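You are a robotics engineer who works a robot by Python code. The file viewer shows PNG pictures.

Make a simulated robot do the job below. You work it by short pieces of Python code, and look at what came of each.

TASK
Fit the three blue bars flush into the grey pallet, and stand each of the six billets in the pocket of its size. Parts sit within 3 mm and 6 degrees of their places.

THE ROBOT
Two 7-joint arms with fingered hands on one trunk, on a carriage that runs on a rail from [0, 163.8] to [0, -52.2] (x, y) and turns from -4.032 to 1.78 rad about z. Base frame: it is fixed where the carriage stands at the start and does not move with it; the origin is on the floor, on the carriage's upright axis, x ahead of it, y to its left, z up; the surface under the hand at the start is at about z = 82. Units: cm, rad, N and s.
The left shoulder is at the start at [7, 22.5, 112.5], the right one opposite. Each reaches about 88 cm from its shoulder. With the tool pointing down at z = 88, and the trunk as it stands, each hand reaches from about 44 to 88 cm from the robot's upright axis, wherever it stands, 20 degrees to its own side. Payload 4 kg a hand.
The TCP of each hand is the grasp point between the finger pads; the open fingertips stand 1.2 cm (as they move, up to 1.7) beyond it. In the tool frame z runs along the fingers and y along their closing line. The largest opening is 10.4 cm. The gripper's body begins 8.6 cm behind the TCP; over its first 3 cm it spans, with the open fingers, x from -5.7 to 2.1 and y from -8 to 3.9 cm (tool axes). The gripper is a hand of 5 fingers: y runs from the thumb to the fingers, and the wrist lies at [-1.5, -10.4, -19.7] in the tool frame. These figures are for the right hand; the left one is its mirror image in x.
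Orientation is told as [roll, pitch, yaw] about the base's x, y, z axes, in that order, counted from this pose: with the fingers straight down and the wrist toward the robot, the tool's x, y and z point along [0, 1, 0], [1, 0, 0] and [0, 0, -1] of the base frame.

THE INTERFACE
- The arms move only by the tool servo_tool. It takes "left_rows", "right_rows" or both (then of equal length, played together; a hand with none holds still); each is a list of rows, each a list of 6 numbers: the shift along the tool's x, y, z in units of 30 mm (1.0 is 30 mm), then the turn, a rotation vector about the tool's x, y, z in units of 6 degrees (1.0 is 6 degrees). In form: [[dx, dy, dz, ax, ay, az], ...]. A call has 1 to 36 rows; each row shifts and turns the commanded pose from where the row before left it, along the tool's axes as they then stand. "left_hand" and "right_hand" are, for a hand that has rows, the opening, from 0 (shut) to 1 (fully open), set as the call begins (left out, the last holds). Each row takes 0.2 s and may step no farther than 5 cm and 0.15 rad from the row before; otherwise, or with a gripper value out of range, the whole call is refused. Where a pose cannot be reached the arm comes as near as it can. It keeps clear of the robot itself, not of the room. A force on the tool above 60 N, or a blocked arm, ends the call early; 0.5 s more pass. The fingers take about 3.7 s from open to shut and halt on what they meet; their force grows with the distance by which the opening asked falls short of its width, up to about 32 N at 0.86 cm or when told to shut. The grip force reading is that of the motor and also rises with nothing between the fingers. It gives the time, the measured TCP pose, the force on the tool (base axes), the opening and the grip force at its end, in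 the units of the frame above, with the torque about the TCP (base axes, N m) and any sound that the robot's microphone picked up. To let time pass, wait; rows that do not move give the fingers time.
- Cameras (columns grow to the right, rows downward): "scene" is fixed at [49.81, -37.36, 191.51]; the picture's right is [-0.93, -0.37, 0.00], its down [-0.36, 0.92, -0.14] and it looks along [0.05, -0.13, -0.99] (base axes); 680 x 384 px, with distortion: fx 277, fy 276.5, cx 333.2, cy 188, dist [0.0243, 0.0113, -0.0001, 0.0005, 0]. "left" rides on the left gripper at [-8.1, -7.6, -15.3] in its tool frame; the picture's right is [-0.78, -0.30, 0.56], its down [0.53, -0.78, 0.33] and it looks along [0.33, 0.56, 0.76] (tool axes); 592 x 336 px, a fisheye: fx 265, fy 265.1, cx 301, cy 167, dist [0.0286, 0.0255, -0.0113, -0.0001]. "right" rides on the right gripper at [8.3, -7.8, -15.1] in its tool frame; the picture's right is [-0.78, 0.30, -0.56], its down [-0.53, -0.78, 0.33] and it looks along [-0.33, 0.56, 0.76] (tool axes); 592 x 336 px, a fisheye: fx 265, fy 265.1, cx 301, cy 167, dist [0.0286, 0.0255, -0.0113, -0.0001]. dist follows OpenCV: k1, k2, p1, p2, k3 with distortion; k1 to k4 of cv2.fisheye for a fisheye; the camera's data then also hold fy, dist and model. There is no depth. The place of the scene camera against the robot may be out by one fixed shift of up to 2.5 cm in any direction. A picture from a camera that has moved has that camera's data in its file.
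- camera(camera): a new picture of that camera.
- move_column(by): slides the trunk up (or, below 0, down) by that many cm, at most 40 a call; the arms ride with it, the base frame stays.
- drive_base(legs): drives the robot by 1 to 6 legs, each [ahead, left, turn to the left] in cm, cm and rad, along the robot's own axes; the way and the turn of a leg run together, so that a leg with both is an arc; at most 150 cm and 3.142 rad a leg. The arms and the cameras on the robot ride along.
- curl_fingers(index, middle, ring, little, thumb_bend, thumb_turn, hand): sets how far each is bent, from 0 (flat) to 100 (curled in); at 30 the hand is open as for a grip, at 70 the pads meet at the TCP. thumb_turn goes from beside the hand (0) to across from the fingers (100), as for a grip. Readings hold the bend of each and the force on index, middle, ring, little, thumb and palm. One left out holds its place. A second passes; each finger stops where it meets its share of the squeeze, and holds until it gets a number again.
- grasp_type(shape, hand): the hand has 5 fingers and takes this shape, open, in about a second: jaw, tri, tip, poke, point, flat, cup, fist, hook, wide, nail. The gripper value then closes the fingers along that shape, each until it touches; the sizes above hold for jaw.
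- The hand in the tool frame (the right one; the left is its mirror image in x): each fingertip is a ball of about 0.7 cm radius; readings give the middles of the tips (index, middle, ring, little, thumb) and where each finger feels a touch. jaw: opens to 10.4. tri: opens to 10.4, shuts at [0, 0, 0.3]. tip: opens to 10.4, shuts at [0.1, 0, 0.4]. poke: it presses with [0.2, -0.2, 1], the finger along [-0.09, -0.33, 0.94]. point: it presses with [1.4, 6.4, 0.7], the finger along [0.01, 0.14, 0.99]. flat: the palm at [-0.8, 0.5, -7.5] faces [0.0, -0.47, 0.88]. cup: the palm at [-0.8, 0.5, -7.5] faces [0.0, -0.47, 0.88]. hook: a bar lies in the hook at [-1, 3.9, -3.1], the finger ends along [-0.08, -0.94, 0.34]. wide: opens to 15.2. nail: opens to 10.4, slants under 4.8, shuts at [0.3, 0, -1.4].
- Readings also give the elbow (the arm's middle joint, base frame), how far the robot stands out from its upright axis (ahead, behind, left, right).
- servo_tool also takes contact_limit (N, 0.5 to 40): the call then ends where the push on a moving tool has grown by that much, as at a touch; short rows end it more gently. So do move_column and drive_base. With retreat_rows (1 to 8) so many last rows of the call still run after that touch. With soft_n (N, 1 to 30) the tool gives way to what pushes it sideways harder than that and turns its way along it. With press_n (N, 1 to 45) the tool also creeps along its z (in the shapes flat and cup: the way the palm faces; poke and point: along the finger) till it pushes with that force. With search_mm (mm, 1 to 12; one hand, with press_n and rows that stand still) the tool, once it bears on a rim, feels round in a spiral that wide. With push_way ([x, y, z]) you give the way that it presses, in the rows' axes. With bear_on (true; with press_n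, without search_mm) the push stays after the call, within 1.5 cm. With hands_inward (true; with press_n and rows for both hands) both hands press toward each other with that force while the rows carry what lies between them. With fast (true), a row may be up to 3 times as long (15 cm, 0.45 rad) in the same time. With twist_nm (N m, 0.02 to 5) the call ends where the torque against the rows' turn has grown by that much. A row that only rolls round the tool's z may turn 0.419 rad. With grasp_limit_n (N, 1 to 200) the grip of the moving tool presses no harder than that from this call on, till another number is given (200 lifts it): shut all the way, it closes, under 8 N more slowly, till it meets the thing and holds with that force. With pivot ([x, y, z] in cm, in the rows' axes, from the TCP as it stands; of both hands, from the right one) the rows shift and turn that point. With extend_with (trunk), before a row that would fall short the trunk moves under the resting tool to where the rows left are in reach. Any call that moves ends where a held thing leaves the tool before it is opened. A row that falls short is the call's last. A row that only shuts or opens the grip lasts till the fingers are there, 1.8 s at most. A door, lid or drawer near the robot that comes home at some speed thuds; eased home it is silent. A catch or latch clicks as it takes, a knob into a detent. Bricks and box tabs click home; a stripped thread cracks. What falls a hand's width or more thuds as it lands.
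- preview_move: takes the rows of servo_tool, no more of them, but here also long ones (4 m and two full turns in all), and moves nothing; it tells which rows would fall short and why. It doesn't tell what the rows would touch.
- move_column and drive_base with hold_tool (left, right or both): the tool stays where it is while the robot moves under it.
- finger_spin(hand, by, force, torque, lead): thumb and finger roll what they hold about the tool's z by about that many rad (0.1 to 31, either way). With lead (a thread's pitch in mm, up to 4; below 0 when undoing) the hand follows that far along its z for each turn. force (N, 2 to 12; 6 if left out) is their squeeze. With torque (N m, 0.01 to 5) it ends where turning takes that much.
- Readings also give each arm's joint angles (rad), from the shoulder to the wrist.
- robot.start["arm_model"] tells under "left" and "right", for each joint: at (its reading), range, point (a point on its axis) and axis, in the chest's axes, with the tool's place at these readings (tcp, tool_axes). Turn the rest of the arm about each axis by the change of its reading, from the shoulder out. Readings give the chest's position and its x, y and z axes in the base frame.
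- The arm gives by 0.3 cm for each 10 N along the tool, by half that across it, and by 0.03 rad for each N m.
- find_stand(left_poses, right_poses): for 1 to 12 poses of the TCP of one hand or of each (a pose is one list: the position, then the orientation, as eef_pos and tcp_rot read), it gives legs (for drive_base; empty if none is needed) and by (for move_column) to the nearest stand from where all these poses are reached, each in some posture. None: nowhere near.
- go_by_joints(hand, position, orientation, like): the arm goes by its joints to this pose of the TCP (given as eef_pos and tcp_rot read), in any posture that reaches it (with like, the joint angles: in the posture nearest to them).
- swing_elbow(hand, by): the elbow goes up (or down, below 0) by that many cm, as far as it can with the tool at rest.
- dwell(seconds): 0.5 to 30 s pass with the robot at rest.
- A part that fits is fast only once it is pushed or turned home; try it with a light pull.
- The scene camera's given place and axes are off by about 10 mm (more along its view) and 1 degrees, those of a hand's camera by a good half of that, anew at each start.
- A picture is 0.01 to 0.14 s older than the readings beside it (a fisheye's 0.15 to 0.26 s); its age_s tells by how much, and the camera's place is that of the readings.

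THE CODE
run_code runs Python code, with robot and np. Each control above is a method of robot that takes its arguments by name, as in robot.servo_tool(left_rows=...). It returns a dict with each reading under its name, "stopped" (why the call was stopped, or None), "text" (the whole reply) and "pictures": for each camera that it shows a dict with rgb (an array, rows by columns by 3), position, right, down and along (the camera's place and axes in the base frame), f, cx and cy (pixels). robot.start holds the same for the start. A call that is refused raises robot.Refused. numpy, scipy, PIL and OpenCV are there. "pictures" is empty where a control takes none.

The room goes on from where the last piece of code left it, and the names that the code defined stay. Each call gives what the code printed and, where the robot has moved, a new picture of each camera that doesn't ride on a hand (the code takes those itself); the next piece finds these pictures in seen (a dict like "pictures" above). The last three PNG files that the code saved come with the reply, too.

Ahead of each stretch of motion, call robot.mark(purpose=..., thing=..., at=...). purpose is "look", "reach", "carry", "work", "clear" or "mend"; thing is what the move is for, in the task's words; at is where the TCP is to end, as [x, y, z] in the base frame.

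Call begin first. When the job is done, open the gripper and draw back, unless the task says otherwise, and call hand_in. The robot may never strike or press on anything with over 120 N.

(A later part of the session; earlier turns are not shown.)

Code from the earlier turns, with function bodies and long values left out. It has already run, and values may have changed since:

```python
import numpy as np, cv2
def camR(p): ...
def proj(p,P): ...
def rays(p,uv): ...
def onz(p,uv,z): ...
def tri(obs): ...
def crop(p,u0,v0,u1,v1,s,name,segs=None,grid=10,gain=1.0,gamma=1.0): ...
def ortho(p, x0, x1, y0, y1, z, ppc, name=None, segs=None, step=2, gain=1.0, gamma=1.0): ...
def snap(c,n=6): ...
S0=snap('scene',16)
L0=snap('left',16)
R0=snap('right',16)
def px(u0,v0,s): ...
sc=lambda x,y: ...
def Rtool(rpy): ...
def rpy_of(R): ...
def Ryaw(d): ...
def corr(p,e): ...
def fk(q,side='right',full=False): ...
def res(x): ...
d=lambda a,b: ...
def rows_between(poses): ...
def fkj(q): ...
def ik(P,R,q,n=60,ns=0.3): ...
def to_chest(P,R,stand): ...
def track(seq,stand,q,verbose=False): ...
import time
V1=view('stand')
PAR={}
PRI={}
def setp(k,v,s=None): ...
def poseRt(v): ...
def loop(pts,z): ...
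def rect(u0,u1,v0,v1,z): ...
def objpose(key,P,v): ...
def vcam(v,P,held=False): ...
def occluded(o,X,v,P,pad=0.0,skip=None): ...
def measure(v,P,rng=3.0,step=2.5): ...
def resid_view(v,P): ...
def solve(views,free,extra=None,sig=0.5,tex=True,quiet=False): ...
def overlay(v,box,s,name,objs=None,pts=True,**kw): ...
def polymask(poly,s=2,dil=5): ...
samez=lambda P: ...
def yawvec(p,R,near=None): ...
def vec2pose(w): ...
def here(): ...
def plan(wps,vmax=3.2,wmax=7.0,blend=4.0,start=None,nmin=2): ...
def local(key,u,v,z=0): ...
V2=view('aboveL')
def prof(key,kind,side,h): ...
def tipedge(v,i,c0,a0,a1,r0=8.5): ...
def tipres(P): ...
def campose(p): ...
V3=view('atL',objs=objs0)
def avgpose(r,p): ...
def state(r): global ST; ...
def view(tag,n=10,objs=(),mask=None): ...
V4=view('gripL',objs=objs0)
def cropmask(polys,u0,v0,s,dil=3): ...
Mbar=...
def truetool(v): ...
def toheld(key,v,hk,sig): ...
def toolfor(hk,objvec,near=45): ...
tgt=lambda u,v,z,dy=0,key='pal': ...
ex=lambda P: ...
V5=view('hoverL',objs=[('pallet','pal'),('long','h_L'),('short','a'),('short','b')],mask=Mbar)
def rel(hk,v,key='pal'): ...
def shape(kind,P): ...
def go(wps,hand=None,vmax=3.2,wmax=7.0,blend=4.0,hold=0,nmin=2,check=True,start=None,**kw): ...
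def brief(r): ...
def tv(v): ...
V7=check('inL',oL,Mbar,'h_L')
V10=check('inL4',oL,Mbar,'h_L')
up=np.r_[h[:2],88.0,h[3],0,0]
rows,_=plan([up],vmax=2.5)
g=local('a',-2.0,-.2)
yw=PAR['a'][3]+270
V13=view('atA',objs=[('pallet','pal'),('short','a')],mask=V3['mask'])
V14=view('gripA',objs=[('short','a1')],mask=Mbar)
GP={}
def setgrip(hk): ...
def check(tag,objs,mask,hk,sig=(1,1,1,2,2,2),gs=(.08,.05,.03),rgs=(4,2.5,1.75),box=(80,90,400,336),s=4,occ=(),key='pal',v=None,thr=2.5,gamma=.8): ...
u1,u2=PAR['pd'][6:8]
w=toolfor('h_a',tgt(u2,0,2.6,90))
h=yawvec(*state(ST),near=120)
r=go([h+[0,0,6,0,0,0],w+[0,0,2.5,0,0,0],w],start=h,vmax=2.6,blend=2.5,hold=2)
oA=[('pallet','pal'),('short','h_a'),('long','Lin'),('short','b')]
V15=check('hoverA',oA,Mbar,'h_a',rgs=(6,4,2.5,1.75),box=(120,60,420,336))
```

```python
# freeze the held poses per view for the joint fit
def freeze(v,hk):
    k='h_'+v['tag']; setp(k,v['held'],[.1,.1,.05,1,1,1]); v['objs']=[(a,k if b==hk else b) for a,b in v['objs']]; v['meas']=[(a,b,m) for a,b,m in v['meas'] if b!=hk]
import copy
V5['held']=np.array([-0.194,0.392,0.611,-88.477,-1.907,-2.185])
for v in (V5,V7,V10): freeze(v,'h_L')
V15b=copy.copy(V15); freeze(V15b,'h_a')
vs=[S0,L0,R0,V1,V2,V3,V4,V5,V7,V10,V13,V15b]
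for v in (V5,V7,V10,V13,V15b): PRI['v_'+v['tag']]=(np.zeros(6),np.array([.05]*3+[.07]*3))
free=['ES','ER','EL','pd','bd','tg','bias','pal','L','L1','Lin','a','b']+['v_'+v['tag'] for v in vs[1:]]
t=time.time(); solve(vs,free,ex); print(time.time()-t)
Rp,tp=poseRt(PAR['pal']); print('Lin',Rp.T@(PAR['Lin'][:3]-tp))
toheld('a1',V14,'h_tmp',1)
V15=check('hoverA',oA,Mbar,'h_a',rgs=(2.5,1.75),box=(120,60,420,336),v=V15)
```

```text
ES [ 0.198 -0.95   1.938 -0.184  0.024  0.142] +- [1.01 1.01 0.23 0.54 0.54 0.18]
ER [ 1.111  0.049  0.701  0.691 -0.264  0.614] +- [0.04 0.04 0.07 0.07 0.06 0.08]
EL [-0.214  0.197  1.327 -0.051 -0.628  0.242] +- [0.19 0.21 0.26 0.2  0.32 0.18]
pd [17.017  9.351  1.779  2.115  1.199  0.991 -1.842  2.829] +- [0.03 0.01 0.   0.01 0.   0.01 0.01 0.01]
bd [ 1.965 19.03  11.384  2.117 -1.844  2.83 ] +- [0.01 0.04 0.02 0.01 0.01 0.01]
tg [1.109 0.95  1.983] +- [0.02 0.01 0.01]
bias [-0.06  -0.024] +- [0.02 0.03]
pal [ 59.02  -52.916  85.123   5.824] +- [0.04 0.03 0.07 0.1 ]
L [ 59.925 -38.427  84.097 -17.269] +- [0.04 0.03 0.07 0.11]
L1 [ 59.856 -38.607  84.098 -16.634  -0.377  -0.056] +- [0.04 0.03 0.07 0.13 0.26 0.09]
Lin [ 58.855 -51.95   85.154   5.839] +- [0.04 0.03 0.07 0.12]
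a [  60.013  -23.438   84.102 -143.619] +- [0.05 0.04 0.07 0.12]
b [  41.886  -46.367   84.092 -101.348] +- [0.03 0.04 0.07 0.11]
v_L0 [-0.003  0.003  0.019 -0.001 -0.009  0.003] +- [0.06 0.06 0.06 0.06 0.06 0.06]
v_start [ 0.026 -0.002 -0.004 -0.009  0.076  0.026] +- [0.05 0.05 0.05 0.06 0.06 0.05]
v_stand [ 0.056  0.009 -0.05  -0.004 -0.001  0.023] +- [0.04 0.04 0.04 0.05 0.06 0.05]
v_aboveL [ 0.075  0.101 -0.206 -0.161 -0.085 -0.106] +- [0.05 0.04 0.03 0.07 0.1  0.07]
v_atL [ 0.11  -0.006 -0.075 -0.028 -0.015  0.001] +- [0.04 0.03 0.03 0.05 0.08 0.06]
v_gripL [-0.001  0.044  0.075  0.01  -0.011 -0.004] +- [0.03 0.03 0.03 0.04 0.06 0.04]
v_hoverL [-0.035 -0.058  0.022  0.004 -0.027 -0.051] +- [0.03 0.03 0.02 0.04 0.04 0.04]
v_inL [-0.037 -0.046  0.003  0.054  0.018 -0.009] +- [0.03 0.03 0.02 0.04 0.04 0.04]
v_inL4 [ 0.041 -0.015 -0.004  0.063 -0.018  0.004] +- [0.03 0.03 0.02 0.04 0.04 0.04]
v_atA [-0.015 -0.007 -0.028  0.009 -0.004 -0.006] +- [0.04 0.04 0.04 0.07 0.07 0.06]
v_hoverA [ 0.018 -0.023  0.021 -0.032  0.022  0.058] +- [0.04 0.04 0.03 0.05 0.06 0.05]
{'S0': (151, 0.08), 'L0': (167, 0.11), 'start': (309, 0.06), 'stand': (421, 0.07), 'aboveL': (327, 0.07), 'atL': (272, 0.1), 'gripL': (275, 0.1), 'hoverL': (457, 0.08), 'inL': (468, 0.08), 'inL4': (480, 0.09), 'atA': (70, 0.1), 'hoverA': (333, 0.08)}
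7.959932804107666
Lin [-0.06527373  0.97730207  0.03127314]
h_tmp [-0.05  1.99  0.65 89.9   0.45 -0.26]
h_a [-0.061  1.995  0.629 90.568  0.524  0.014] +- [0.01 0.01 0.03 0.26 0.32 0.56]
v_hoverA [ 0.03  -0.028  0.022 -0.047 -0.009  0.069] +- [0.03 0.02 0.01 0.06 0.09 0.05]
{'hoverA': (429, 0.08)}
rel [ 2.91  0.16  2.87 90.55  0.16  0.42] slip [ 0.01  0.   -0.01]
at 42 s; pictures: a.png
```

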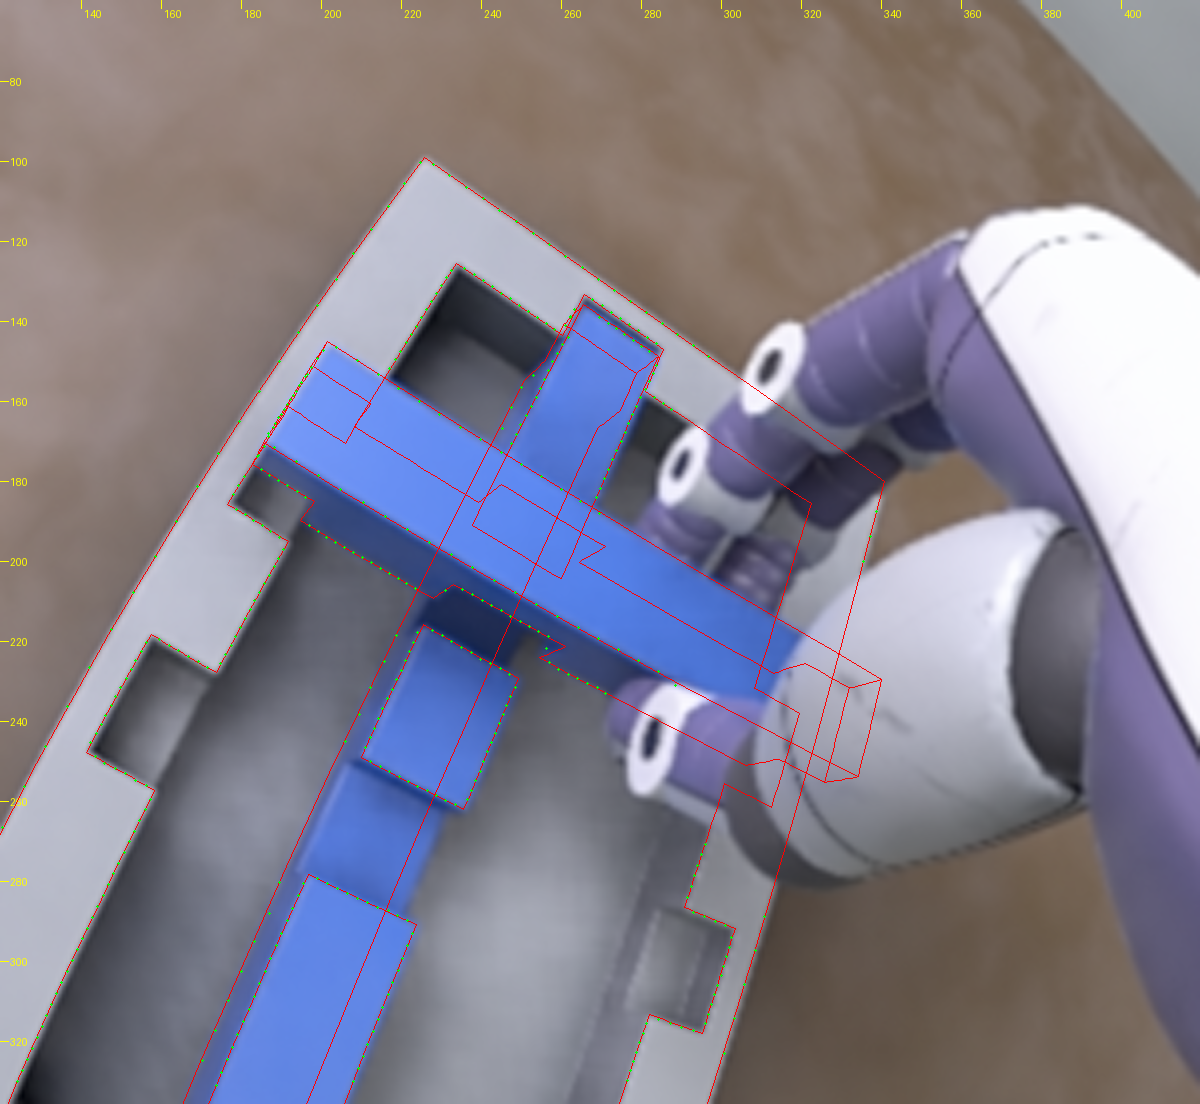

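```python
setp('a1',np.r_[PAR['a'],0,0],[.3,.3,.02,3,.5,.2]); setp('v_gripA',PAR['v_atA'],[.04]*3+[.05]*3)
solve([V14],['a1','v_gripA']); toheld('a1',V14,'h_a',1); setgrip('h_a')
V15=check('hoverA',oA,Mbar,'h_a',rgs=(3,2.5,1.75),box=(120,60,420,336),v=V15)
u1,u2=PAR['pd'][6:8]
def step(v,hk,u,vv,z,dy,tilt=True,z1=None,limit=4,vmax=.4):
    s=tv(v); w=toolfor(hk,tgt(u,vv,z,dy),near=s[3])
    if not tilt:
        w[4:]=s[4:]; R,t=poseRt(PAR[hk]); w[:3]=local('pal',u,vv,z)-poseRt(w)[0]@t
    print('move',(w-s).round(2))
    if z1 is None: return go([w],start=s,vmax=vmax,nmin=3,hold=2,contact_limit=limit)
    w1=w+[0,0,z1-z,0,0,0]; n=max(2,int(np.ceil((z1-z)/vmax)))
    rows=rows_between([vec2pose(x) for x in [s,w1,w1]+[w1+(w-w1)*k/n for k in range(1,n+1)]+[w,w]])
    r=robot.servo_tool(right_rows=rows,contact_limit=limit); brief(r); return r
r=step(V15,'h_a',u2-.03,-.01,2.2,90)
V16=check('rimA',oA,Mbar,'h_a',box=(120,60,420,336))
```

```text
a1 [  59.951  -23.448   84.098 -143.59     0.517   -0.044] +- [0.04 0.05 0.02 0.18 0.4  0.19]
v_gripA [-0.005 -0.012 -0.041  0.014  0.005 -0.006] +- [0.04 0.04 0.04 0.05 0.05 0.05]
{'gripA': (71, 0.15)}
h_a [ 0.02  1.97  0.53 89.94  0.56 -0.27]
h_a [-0.023  1.993  0.538 90.792  0.617 -0.562] +- [0.01 0.01 0.03 0.26 0.32 0.56]
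v_hoverA [ 0.03  -0.028  0.022 -0.047 -0.009  0.069] +- [0.03 0.02 0.01 0.06 0.09 0.05]
{'hoverA': (430, 0.08)}
rel [ 2.95  0.15  2.78 90.78  0.25 -0.15] slip [-0.01  0.03 -0.  ]
move [-0.16 -0.18 -0.58 -0.78 -0.15 -0.25]
t 43.5 stop None pos [62.08, -54.8, 86.83] rot [-0.4  -0.4   5.33] F [0.0, 0.7, -0.9] T [0.0, 0.0, 0.02] open 1.2 gf 19.9
   q [-0.305, 0.611, 0.469, 1.969, 0.496, -1.239, 0.328] ff [8.7, 10.9, 0.0, 0.0, 19.6, 0.1] tips [[0.96, 1.38, 0.39], [-0.76, 1.43, 0.36], [-0.02, -1.49, 0.32]]
    right_mean force [0.03, -0.26, -0.92]
    right_touch [[0.91, 1.08, 0.51], [-0.82, 1.02, 0.37], None, None, [-0.06, -0.92, 0.35]]
    right joints allow a turn about the tool's z of [3.84, -3.491]
   rows 7 err [-0.02 -0.14 -0.04  0.36  0.17  0.26]
h_a [-0.02   1.993  0.536 90.859  0.457 -0.659] +- [0.01 0.01 0.03 0.25 0.33 0.54]
v_rimA [-0.122 -0.001 -0.029 -0.025 -0.016  0.019] +- [0.03 0.02 0.01 0.06 0.09 0.05]
{'rimA': (452, 0.09)}
rel [ 2.7  -0.04  2.12 90.41  0.12 -0.29] slip [-0.01  0.03 -0.01]
at 44 s; pictures: scene, a.png
```

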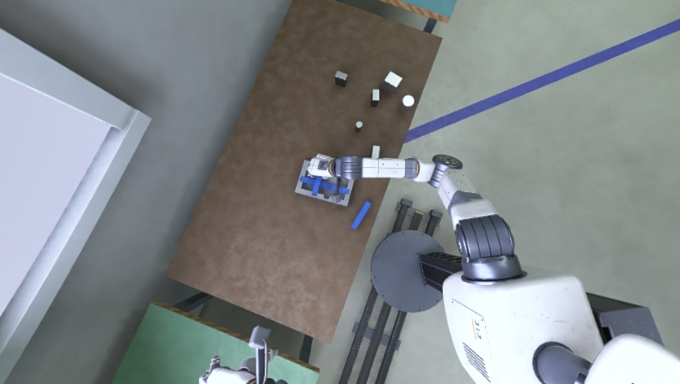

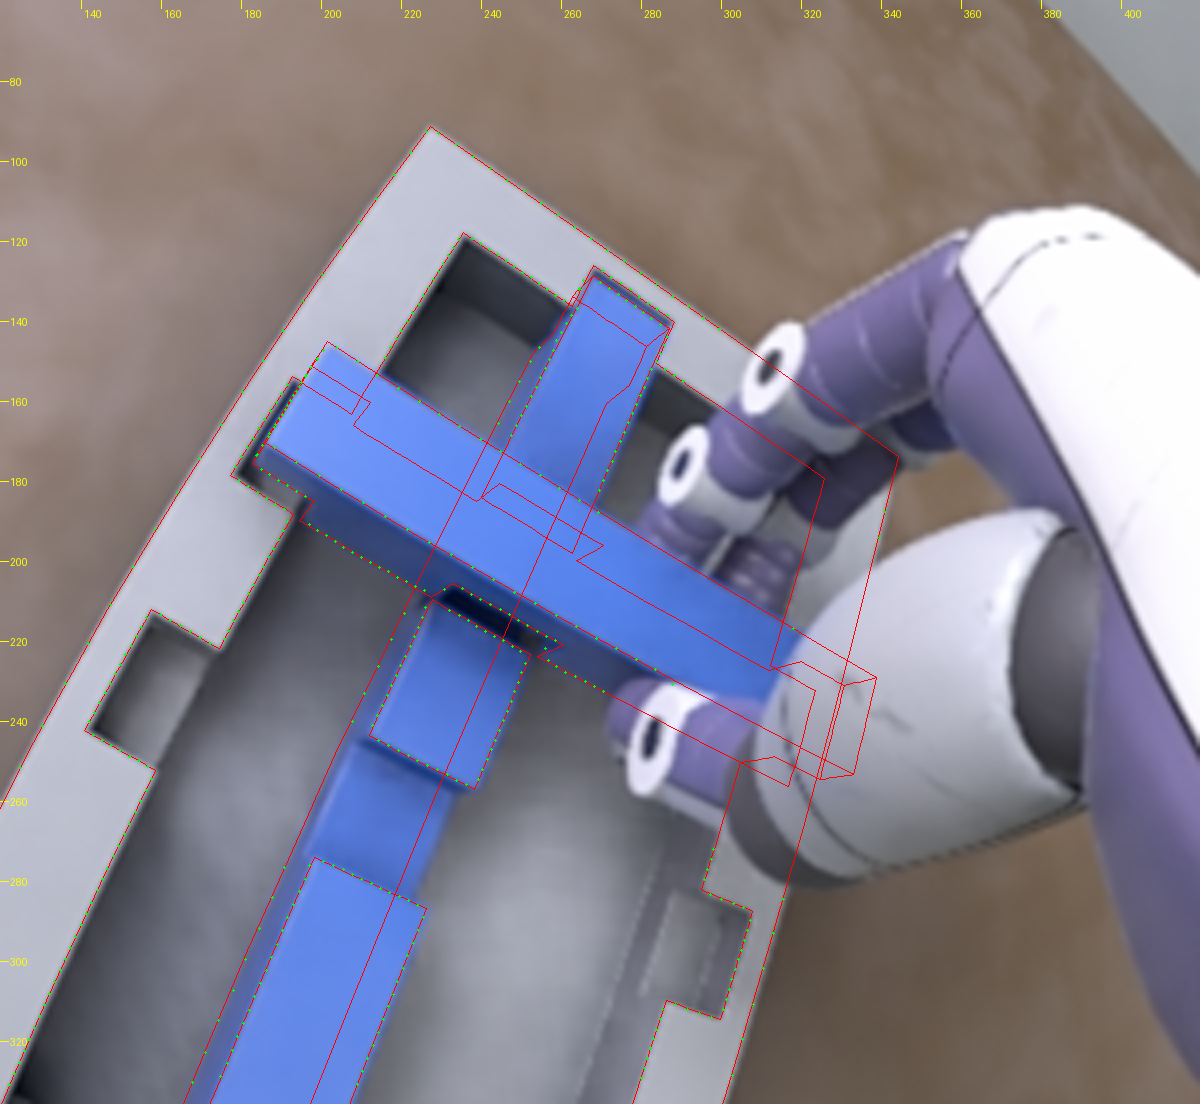

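```python
r=step(V16,'h_a',u2-.05,-.01,1.2,90.05,tilt=False)
V17=check('inA',oA,Mbar,'h_a',box=(120,60,420,336))
```

```text
move [ 0.07  0.04 -0.92 -0.36  0.    0.  ]
t 45.3 stop None pos [62.04, -54.62, 85.69] rot [-0.46 -0.34  4.93] F [0.8, 0.5, -0.9] T [-0.03, 0.0, 0.02] open 1.2 gf 20.4
   q [-0.304, 0.599, 0.456, 1.95, 0.475, -1.218, 0.332] ff [8.5, 11.5, 0.1, 0.1, 19.8, 0.0] tips [[0.96, 1.38, 0.39], [-0.76, 1.43, 0.36], [-0.02, -1.49, 0.32]]
    right_mean force [0.46, -0.31, -1.12]
    right_touch [[0.91, 1.04, 0.37], [-0.75, 1.07, 0.48], None, None, [0.04, -1.0, 0.35]]
    right joints allow a turn about the tool's z of [3.84, -3.491]
   rows 8 err [-0.    0.07 -0.1  -0.14 -0.12 -0.03]
h_a [-0.036  1.979  0.526 91.331  0.027 -0.412] +- [0.02 0.01 0.03 0.27 0.35 0.55]
v_inA [ 0.091  0.045  0.008  0.022 -0.02   0.001] +- [0.03 0.02 0.01 0.06 0.09 0.05]
{'inA': (425, 0.08)}
rel [ 2.77 -0.05  1.11 90.4  -0.34  0.06] slip [-0.    0.01 -0.01]
at 45 s; pictures: scene, a.png
```

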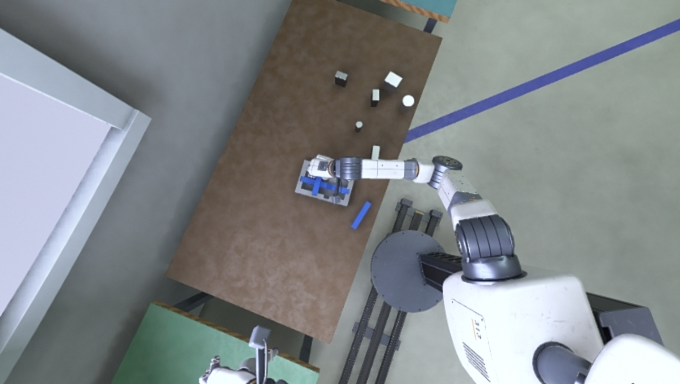

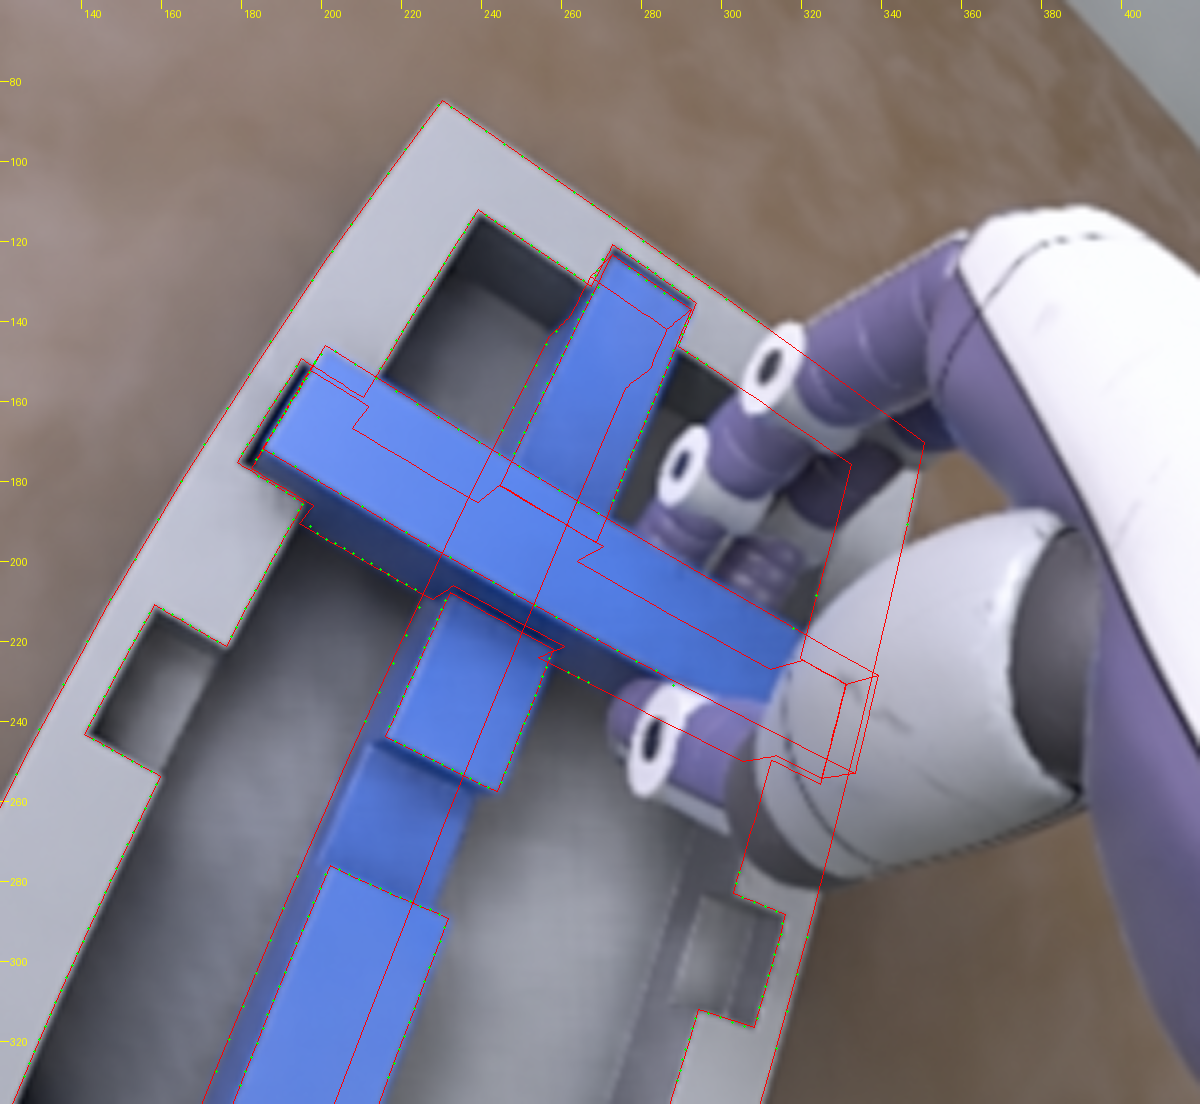

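```python
r=step(V17,'h_a',u2-.025,-.02,-.2,90.0,tilt=False,z1=1.1,limit=4,vmax=.3)
V18=check('inA2',oA,Mbar,'h_a',box=(120,60,420,336))
```

```text
move [ 0.02  0.03 -1.31 -0.4   0.    0.  ]
t 47.3 stop None pos [61.94, -54.67, 84.56] rot [-0.4  -0.4   4.47] F [0.0, 0.2, 1.3] T [-0.03, -0.01, -0.02] open 1.21 gf 19.9
   q [-0.3, 0.581, 0.44, 1.927, 0.452, -1.192, 0.335] ff [8.7, 11.3, 0.0, 0.1, 20.4, 0.1] tips [[0.96, 1.38, 0.39], [-0.76, 1.43, 0.36], [-0.02, -1.49, 0.32]]
    right_mean force [-0.03, -0.18, 0.67]
    right_touch [[0.94, 0.87, 0.43], [-0.82, 1.07, 0.46], None, None, [0.02, -1.01, 0.38]]
    right joints allow a turn about the tool's z of [3.84, -3.491]
h_a [-0.046  1.952  0.556 91.486  0.729 -0.999] +- [0.02 0.01 0.03 0.32 0.5  0.59]
v_inA2 [-0.038 -0.046 -0.052 -0.053 -0.15   0.153] +- [0.03 0.02 0.01 0.05 0.09 0.05]
{'inA2': (406, 0.13)}
rel [ 2.78  0.02  0.03 90.02  0.38 -0.72] slip [-0.02 -0.    0.  ]
at 47 s; pictures: scene, a.png
```

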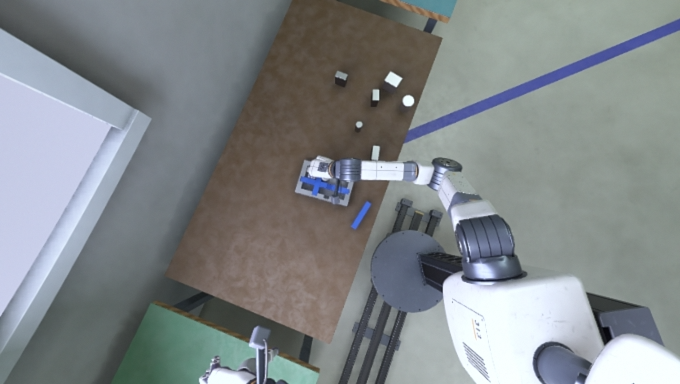

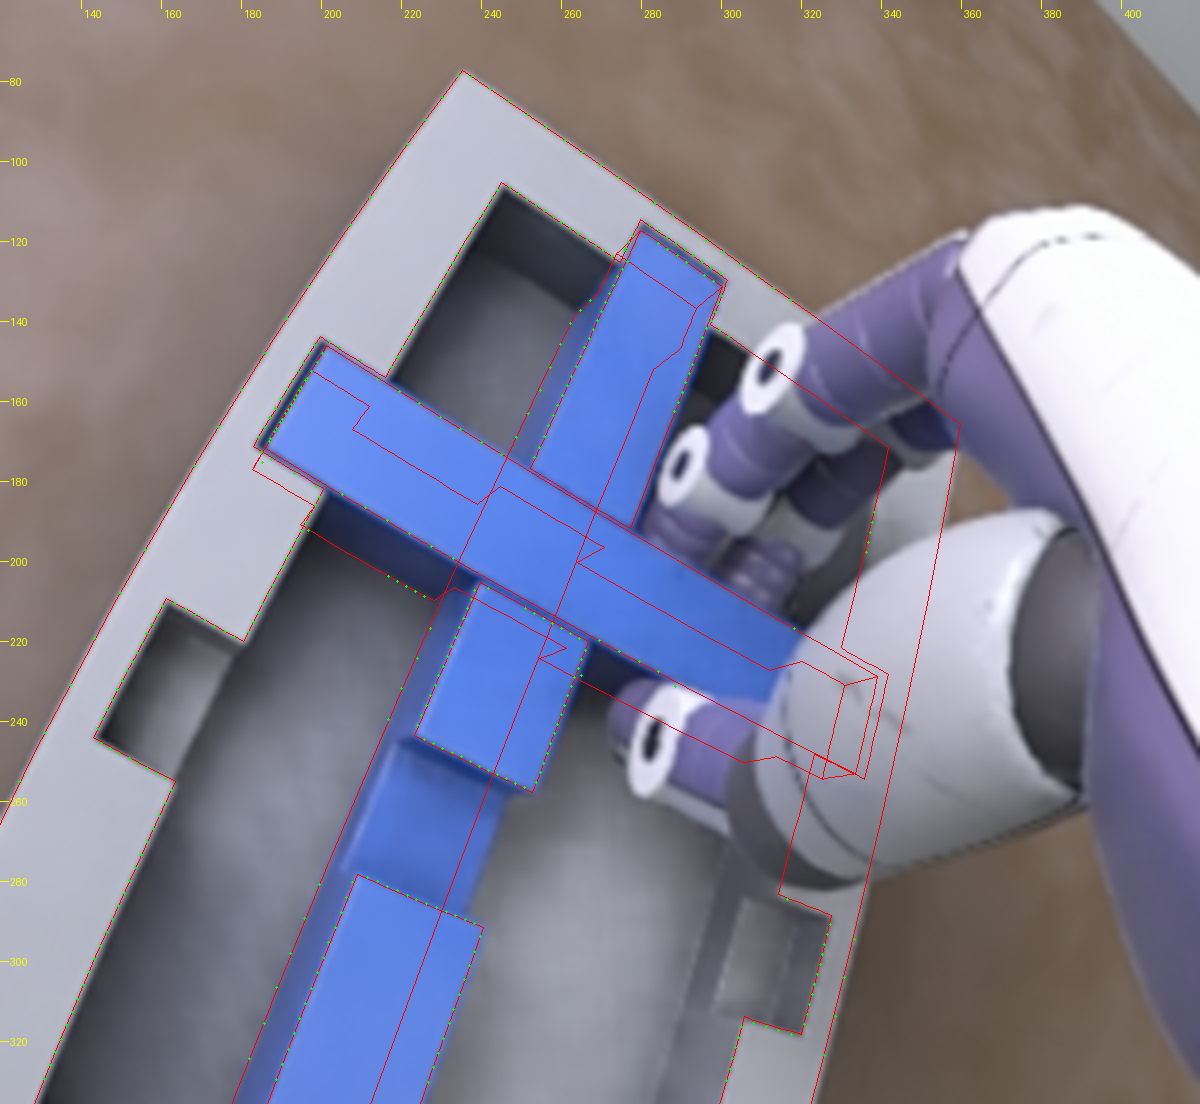

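```python
setp('Ain',np.r_[local('pal',2.78,0,0.02),PAR['pal'][3]+90],[.1,.1,.1,.5])
h=here(); up=np.r_[h[:2],88.0,h[3],0,0]
robot.mark(purpose='clear',thing='short blue bar',at=[float(x) for x in up[:3]])
rows,_=plan([up],vmax=2.5)
r=robot.servo_tool(right_rows=[[0]*6]*2+rows,right_hand=0.33); brief(r)
g=local('b',-2.1,0); yw=PAR['b'][3]+270
robot.mark(purpose='reach',thing='second short blue bar',at=[float(g[0]),float(g[1]),83.6])
r=go([(g[0],g[1],90,yw),(g[0],g[1],83.62,yw)],blend=3,wmax=8,hold=2)
V19=view('atB',objs=[('short','b')],mask=V3['mask']); V19.update(sides=True,abs=True,thr=2.5)
setp('v_atB',np.zeros(6),[.08]*3+[.1]*3)
for rg in (4,1.75): measure(V19,PAR,rg); solve([V19],['v_atB'],quiet=rg>2)
toheld('b',V19,'h_b',1)
overlay(V19,(0,0,592,336),2,'a.png')
```

```text
t 49.5 stop None pos [62.18, -54.78, 87.88] rot [ 0.   -0.34  4.47] F [-0.6, -0.3, -0.3] T [-0.02, 0.02, -0.02] open 3.53 gf 0.0
   q [-0.291, 0.62, 0.48, 1.986, 0.499, -1.279, 0.349] ff [0.0, 0.1, 0.0, 0.0, 0.0, 0.0] tips [[0.86, 2.39, 0.42], [-0.77, 2.35, 0.35], [-0.01, -2.5, 0.28]]
    right joints allow a turn about the tool's z of [3.84, -3.491]
t 55.0 stop None pos [42.11, -44.14, 83.45] rot [  0.11   0.06 168.62] F [-0.1, 0.3, -0.2] T [0.06, 0.04, -0.01] open 3.53 gf 0.0
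   q [0.038, 1.019, -0.367, 1.908, 1.553, -1.714, -1.897] ff [0.0, 0.0, 0.1, 0.0, 0.0, 0.0] tips [[0.86, 2.39, 0.42], [-0.77, 2.35, 0.35], [-0.01, -2.5, 0.28]]
    right_mean force [0.29, -0.05, -0.01]
    right joints allow a turn about the tool's z of [3.142, -1.92]
   rows 27 err [-0.17  0.18 -0.09 -0.03  0.16  0.04]
v_atB [ 0.084 -0.008  0.003 -0.015  0.034  0.021] +- [0.04 0.03 0.05 0.09 0.09 0.07]
{'atB': (76, 0.06)}
h_b [-0.23  2.31  0.5  90.07 -0.03  0.14]
at 55 s; pictures: scene, a.png
```

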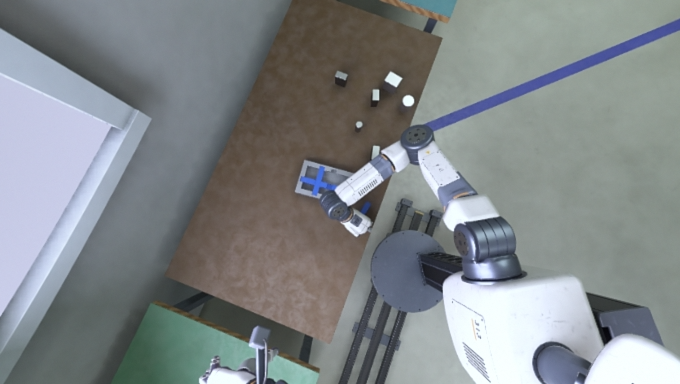

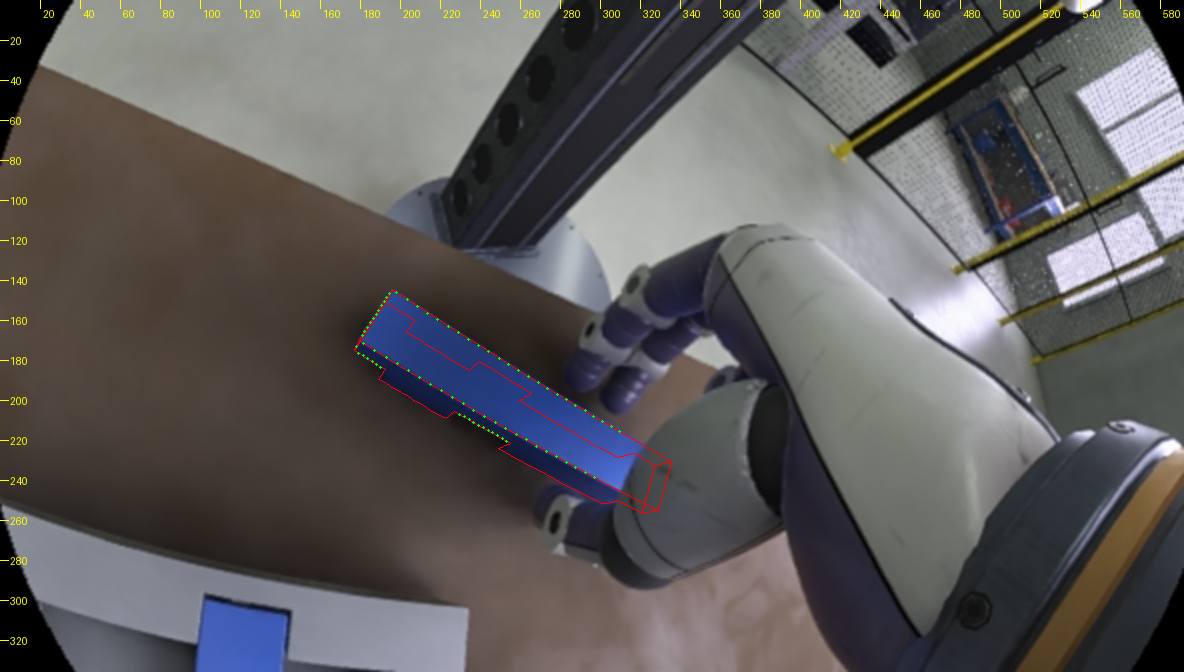

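```python
r=robot.servo_tool(right_rows=[[0]*6],right_hand=0.0,grasp_limit_n=20); brief(r)
assert r['right_grasp_force']>15
V20=view('gripB',objs=[('short','b1'),('pallet','pal')],mask=Mbar); V20.update(sides=True,abs=True,thr=2)
setp('b1',np.r_[PAR['b'],0,0],[.3,.3,.02,3,.5,.2]); setp('v_gripB',PAR['v_atB'],[.06]*3+[.08]*3)
for rg in (5,3,1.75): measure(V20,PAR,rg); solve([V20],['b1','v_gripB'],quiet=rg>2)
toheld('b1',V20,'h_b',1); setgrip('h_b')
overlay(V20,(140,100,400,320),4,'b.png',gamma=.7)
assert abs(PAR['h_b'][3]-90)<3 and abs(PAR['h_b'][0])<.5
w=toolfor('h_b',tgt(u1-.03,0,2.45,90)); print(w); h=yawvec(*state(ST),near=160)
robot.mark(purpose='carry',thing='second short blue bar',at=[float(w[0]),float(w[1]),float(w[2]-2.45)])
r=go([h+[0,0,6,0,0,0],w+[0,0,2.5,0,0,0],w],start=h,vmax=2.4,wmax=7.5,blend=2.2,hold=2)
oB=[('pallet','pal'),('short','h_b'),('long','Lin'),('short','Ain')]
V21=check('hoverB',oB,Mbar,'h_b',rgs=(6,4,2.5,1.75),box=(100,40,400,336))
```

```text
t 56.9 stop None pos [42.11, -44.15, 83.48] rot [  0.11   0.17 168.62] F [-0.3, 0.2, 0.9] T [0.01, -0.02, 0.01] open 1.44 gf 20.2
   q [0.038, 1.021, -0.367, 1.909, 1.553, -1.714, -1.895] ff [8.2, 9.8, 0.1, 0.0, 18.2, 0.0] tips [[0.79, 1.31, 0.37], [-0.87, 1.29, 0.41], [0.04, -1.65, 0.3]]
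    right_mean force [0.13, -0.03, 0.2]
    right_touch [[0.74, 0.9, 0.33], [-0.88, 0.76, 0.39], None, None, [0.02, -1.02, 0.32]]
    right joints allow a turn about the tool's z of [3.142, -1.92]
b1 [  41.65   -46.349   84.093 -102.824    0.684   -0.007] +- [0.02 0.01 0.02 0.17 0.36 0.2 ]
v_gripB [ 0.036 -0.039 -0.01   0.004  0.036  0.042] +- [0.02 0.02 0.02 0.07 0.07 0.06]
{'gripB': (157, 0.07)}
h_b [-0.    2.27  0.47 88.61  0.6   0.16]
[ 57.45012269 -55.35437765  87.09596291   7.21044866   0.14586721  -0.60225485]
t 62.9 stop None pos [57.58, -55.5, 87.08] rot [ 0.11 -0.57  7.22] F [0.3, 0.1, -1.2] T [-0.03, -0.01, 0.03] open 1.37 gf 19.4
   q [-0.525, 0.656, 0.525, 2.093, 0.56, -1.157, 0.407] ff [7.9, 11.3, 0.0, 0.1, 19.0, 0.1] tips [[0.79, 1.31, 0.37], [-0.87, 1.29, 0.41], [-0.08, -1.55, 0.25]]
    right_mean force [0.38, -0.45, -0.8]
    right_touch [[0.81, 0.88, 0.46], [-0.87, 0.9, 0.47], None, None, [-0.12, -1.09, 0.3]]
    right joints allow a turn about the tool's z of [4.189, -3.665]
   rows 29 err [ 0.14 -0.1   0.04  0.08 -0.02 -0.01]
h_b [-0.093  2.238  0.463 90.224  1.47   0.424] +- [0.01 0.01 0.03 0.31 0.32 0.67]
v_hoverB [-0.007 -0.041  0.019 -0.026  0.024  0.059] +- [0.03 0.02 0.01 0.05 0.08 0.05]
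{'hoverB': (531, 0.11)}
rel [-1.79 -0.13  2.48 91.62  0.85  0.29] slip [-0.04 -0.03  0.  ]
at 63 s; pictures: scene, b.png, a.png
```

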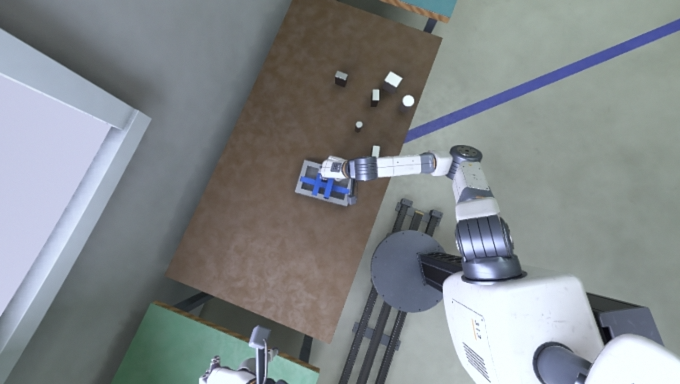

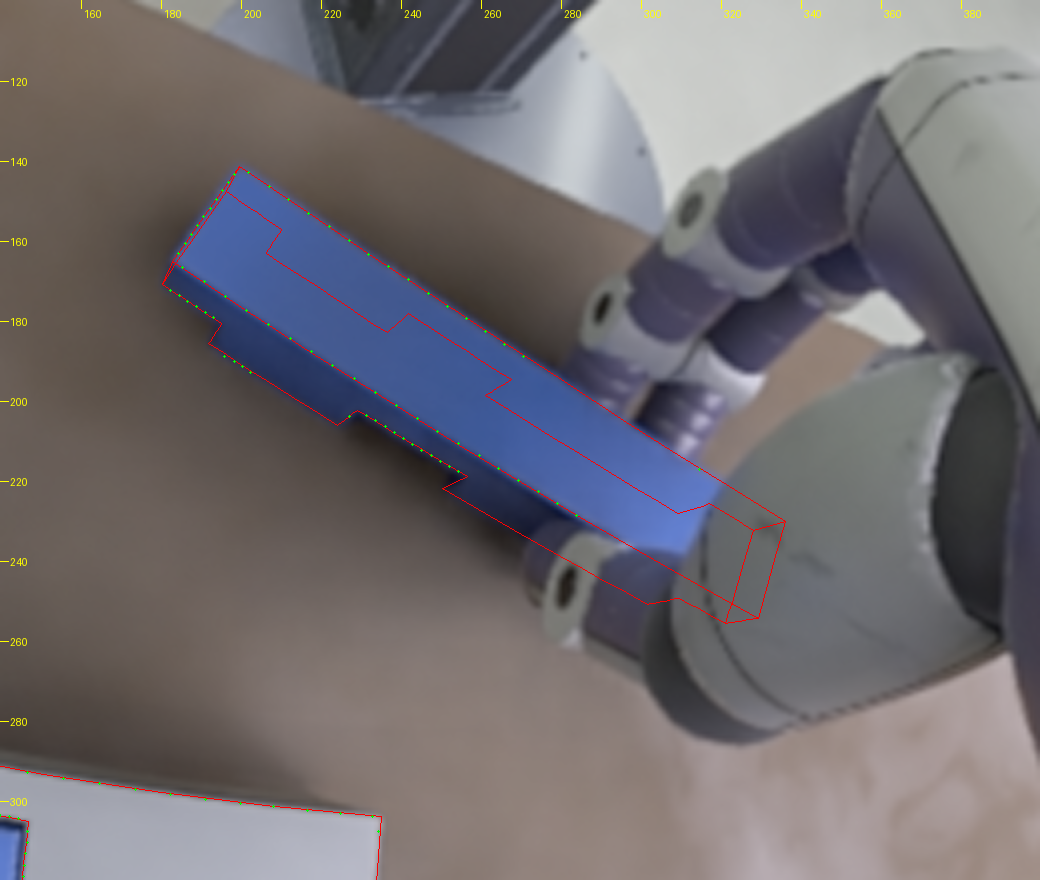

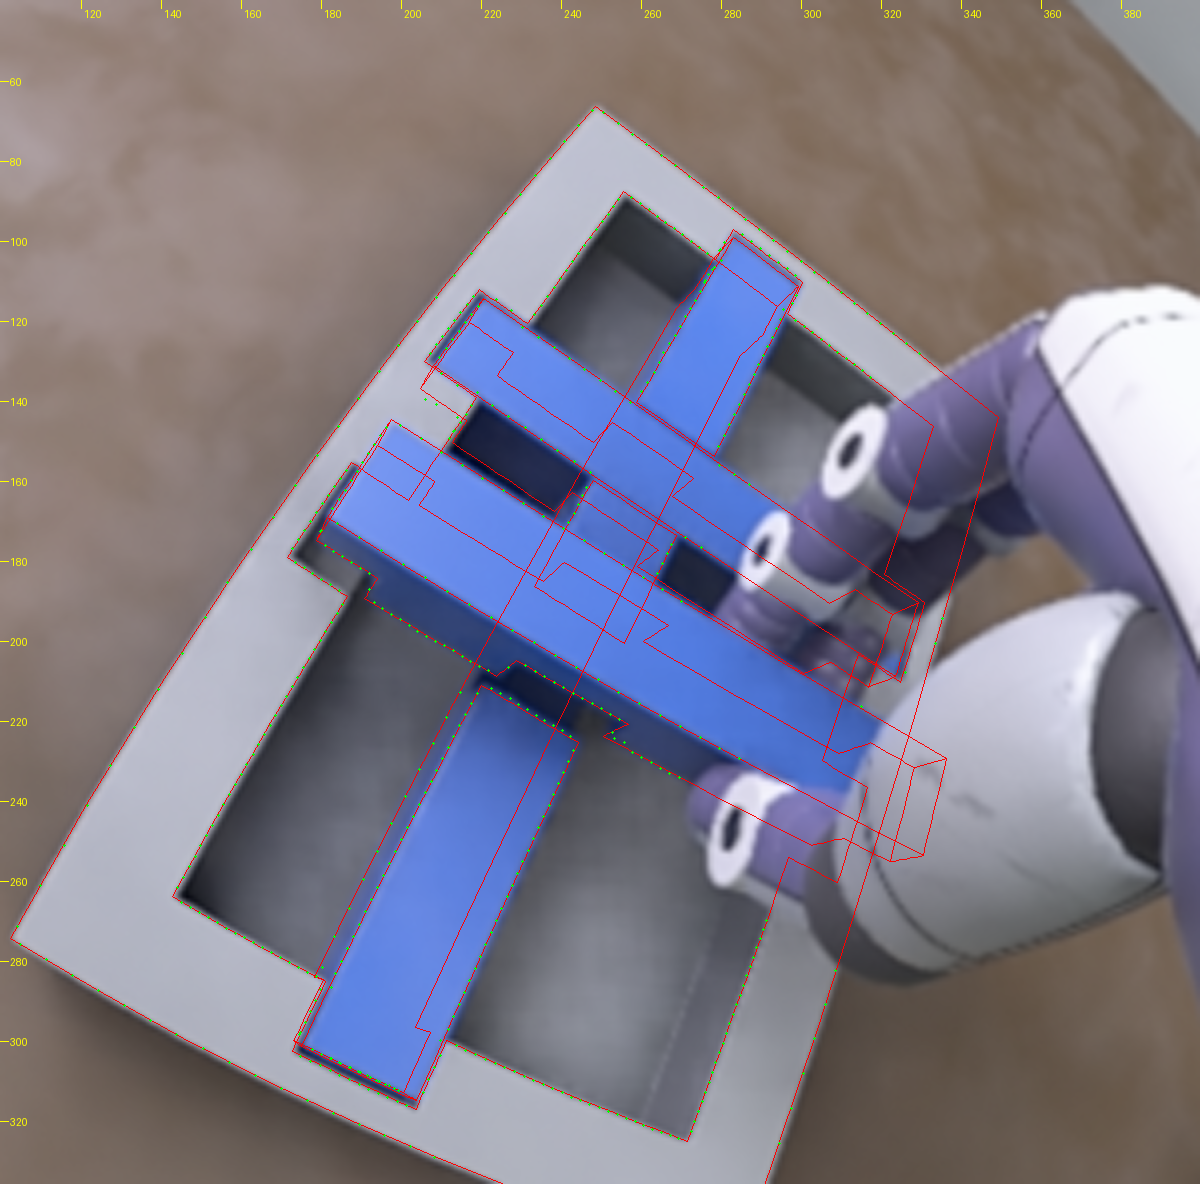

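```python
r=step(V21,'h_b',u1-.03,-.01,1.25,90.0,z1=2.3,limit=3.5,vmax=.35)
V22=check('inB',oB,Mbar,'h_b',box=(100,40,400,336))
```

```text
move [-0.14  0.1  -1.24 -1.62  0.3  -0.85]
t 64.6 stop None pos [57.47, -55.36, 85.69] rot [ 0.46 -0.97  5.56] F [0.1, 0.3, -0.5] T [-0.01, 0.04, 0.0] open 1.37 gf 19.9
   q [-0.518, 0.623, 0.503, 2.08, 0.511, -1.136, 0.428] ff [8.1, 11.2, 0.0, 0.0, 19.2, 0.0] tips [[0.79, 1.31, 0.37], [-1.06, 1.31, 0.41], [-0.08, -1.55, 0.25]]
    right_mean force [0.53, -0.09, -0.9]
    right_touch [[0.81, 0.83, 0.38], [-0.98, 0.82, 0.45], None, None, [-0.2, -1.14, 0.24]]
    right joints allow a turn about the tool's z of [4.189, -3.665]
h_b [-0.08   2.235  0.432 89.944  1.16   1.042] +- [0.02 0.01 0.03 0.34 0.32 0.72]
v_inB [ 0.05  -0.005 -0.062 -0.071 -0.007  0.048] +- [0.03 0.02 0.01 0.05 0.07 0.05]
{'inB': (535, 0.11)}
rel [-1.87 -0.01  1.15 89.56  0.18  0.6 ] slip [-0.03 -0.05 -0.  ]
at 65 s; pictures: scene, a.png
```

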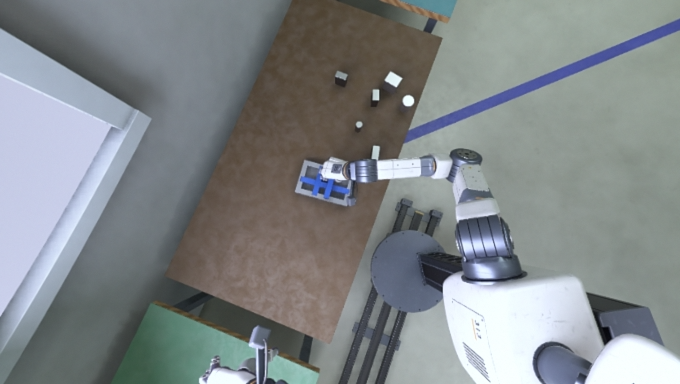

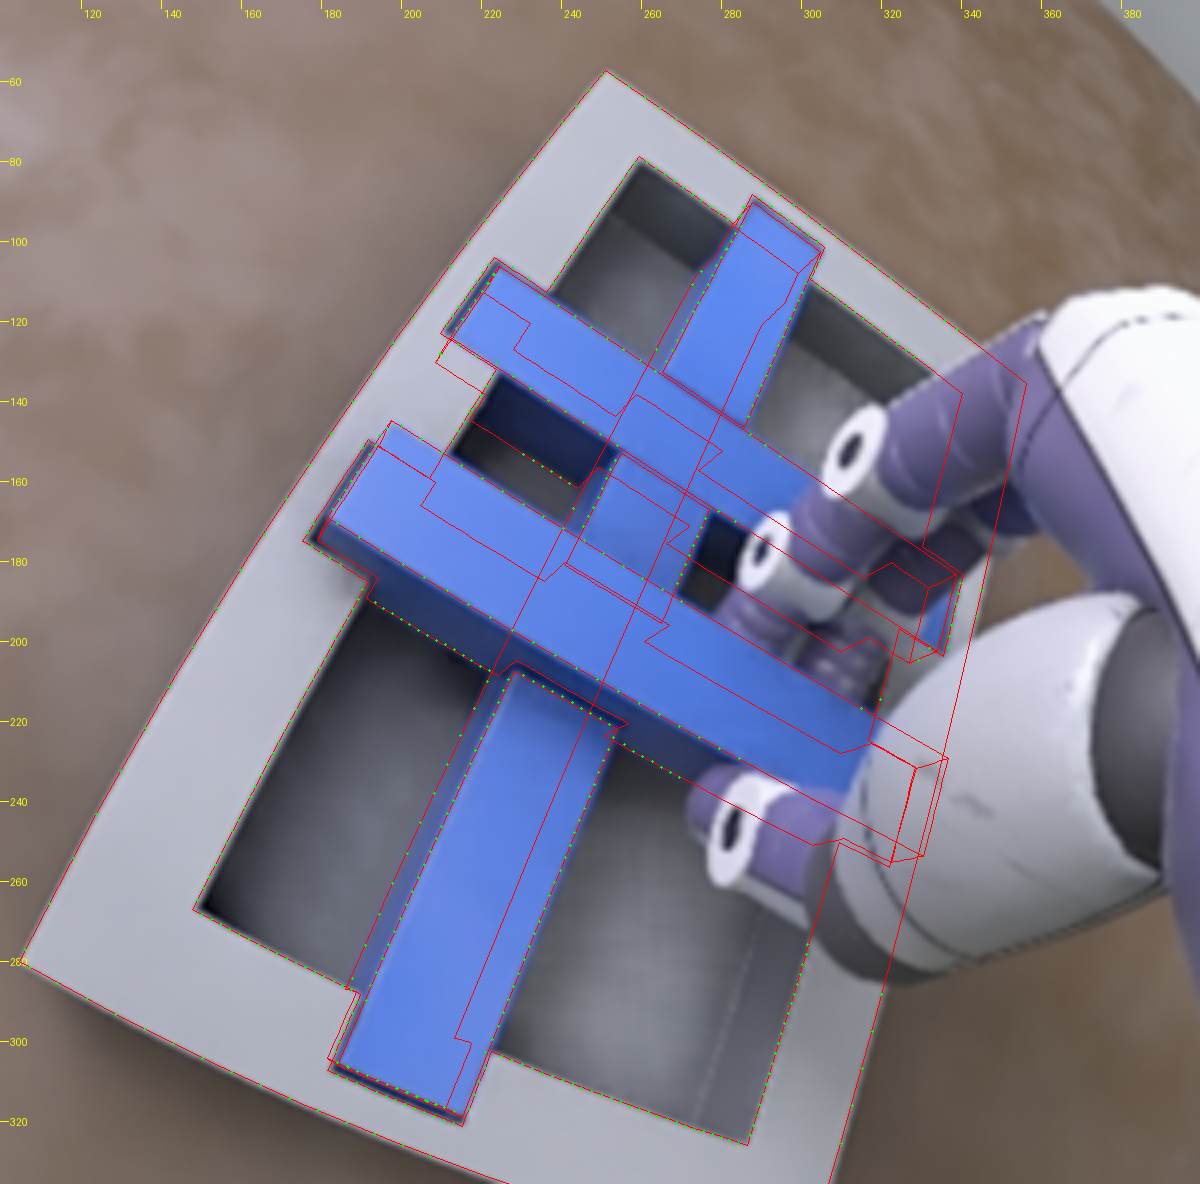

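```python
r=step(V22,'h_b',u1-.02,-.01,-.25,89.9,tilt=False,z1=1.12,limit=4,vmax=.3)
V23=check('inB2',oB,Mbar,'h_b',box=(100,40,400,336))
```

```text
move [ 0.02  0.01 -1.4   0.33  0.    0.  ]
t 66.3 stop stopped in row 6 (right hand): the force on the tool changed by as much as was asked; the commanded pose now lies on the row's line, as far along as the tool got pos [57.45, -55.19, 85.38] rot [ 0.63 -1.26  6.13] F [0.5, 2.0, -1.2] T [-0.02, 0.01, -0.02] open 1.45 gf 20.2
   q [-0.524, 0.616, 0.499, 2.075, 0.511, -1.112, 0.417] ff [8.3, 11.7, 0.0, 0.0, 19.8, 0.0] tips [[0.79, 1.31, 0.37], [-1.14, 1.26, 0.33], [-0.08, -1.55, 0.25]]
    right_touch [[0.79, 0.89, 0.45], [-1.11, 0.78, 0.29], None, None, [-0.15, -1.25, 0.33]]
    right joints allow a turn about the tool's z of [4.189, -3.665]
    stopped in row 6 (right hand) the force on the tool changed by as much as was asked; the commanded pose now lies on the row's line, as far along as the tool got
h_b [-0.061  2.198  0.354 88.999  1.047  2.856] +- [0.02 0.01 0.04 0.36 0.35 0.75]
v_inB2 [ 0.019  0.001  0.026 -0.022  0.112  0.05 ] +- [0.03 0.02 0.01 0.05 0.08 0.05]
{'inB2': (514, 0.08)}
rel [-1.87  0.04  0.7  89.14 -0.41  2.33] slip [-0.05 -0.11 -0.01]
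at 66 s; pictures: scene, a.png
```

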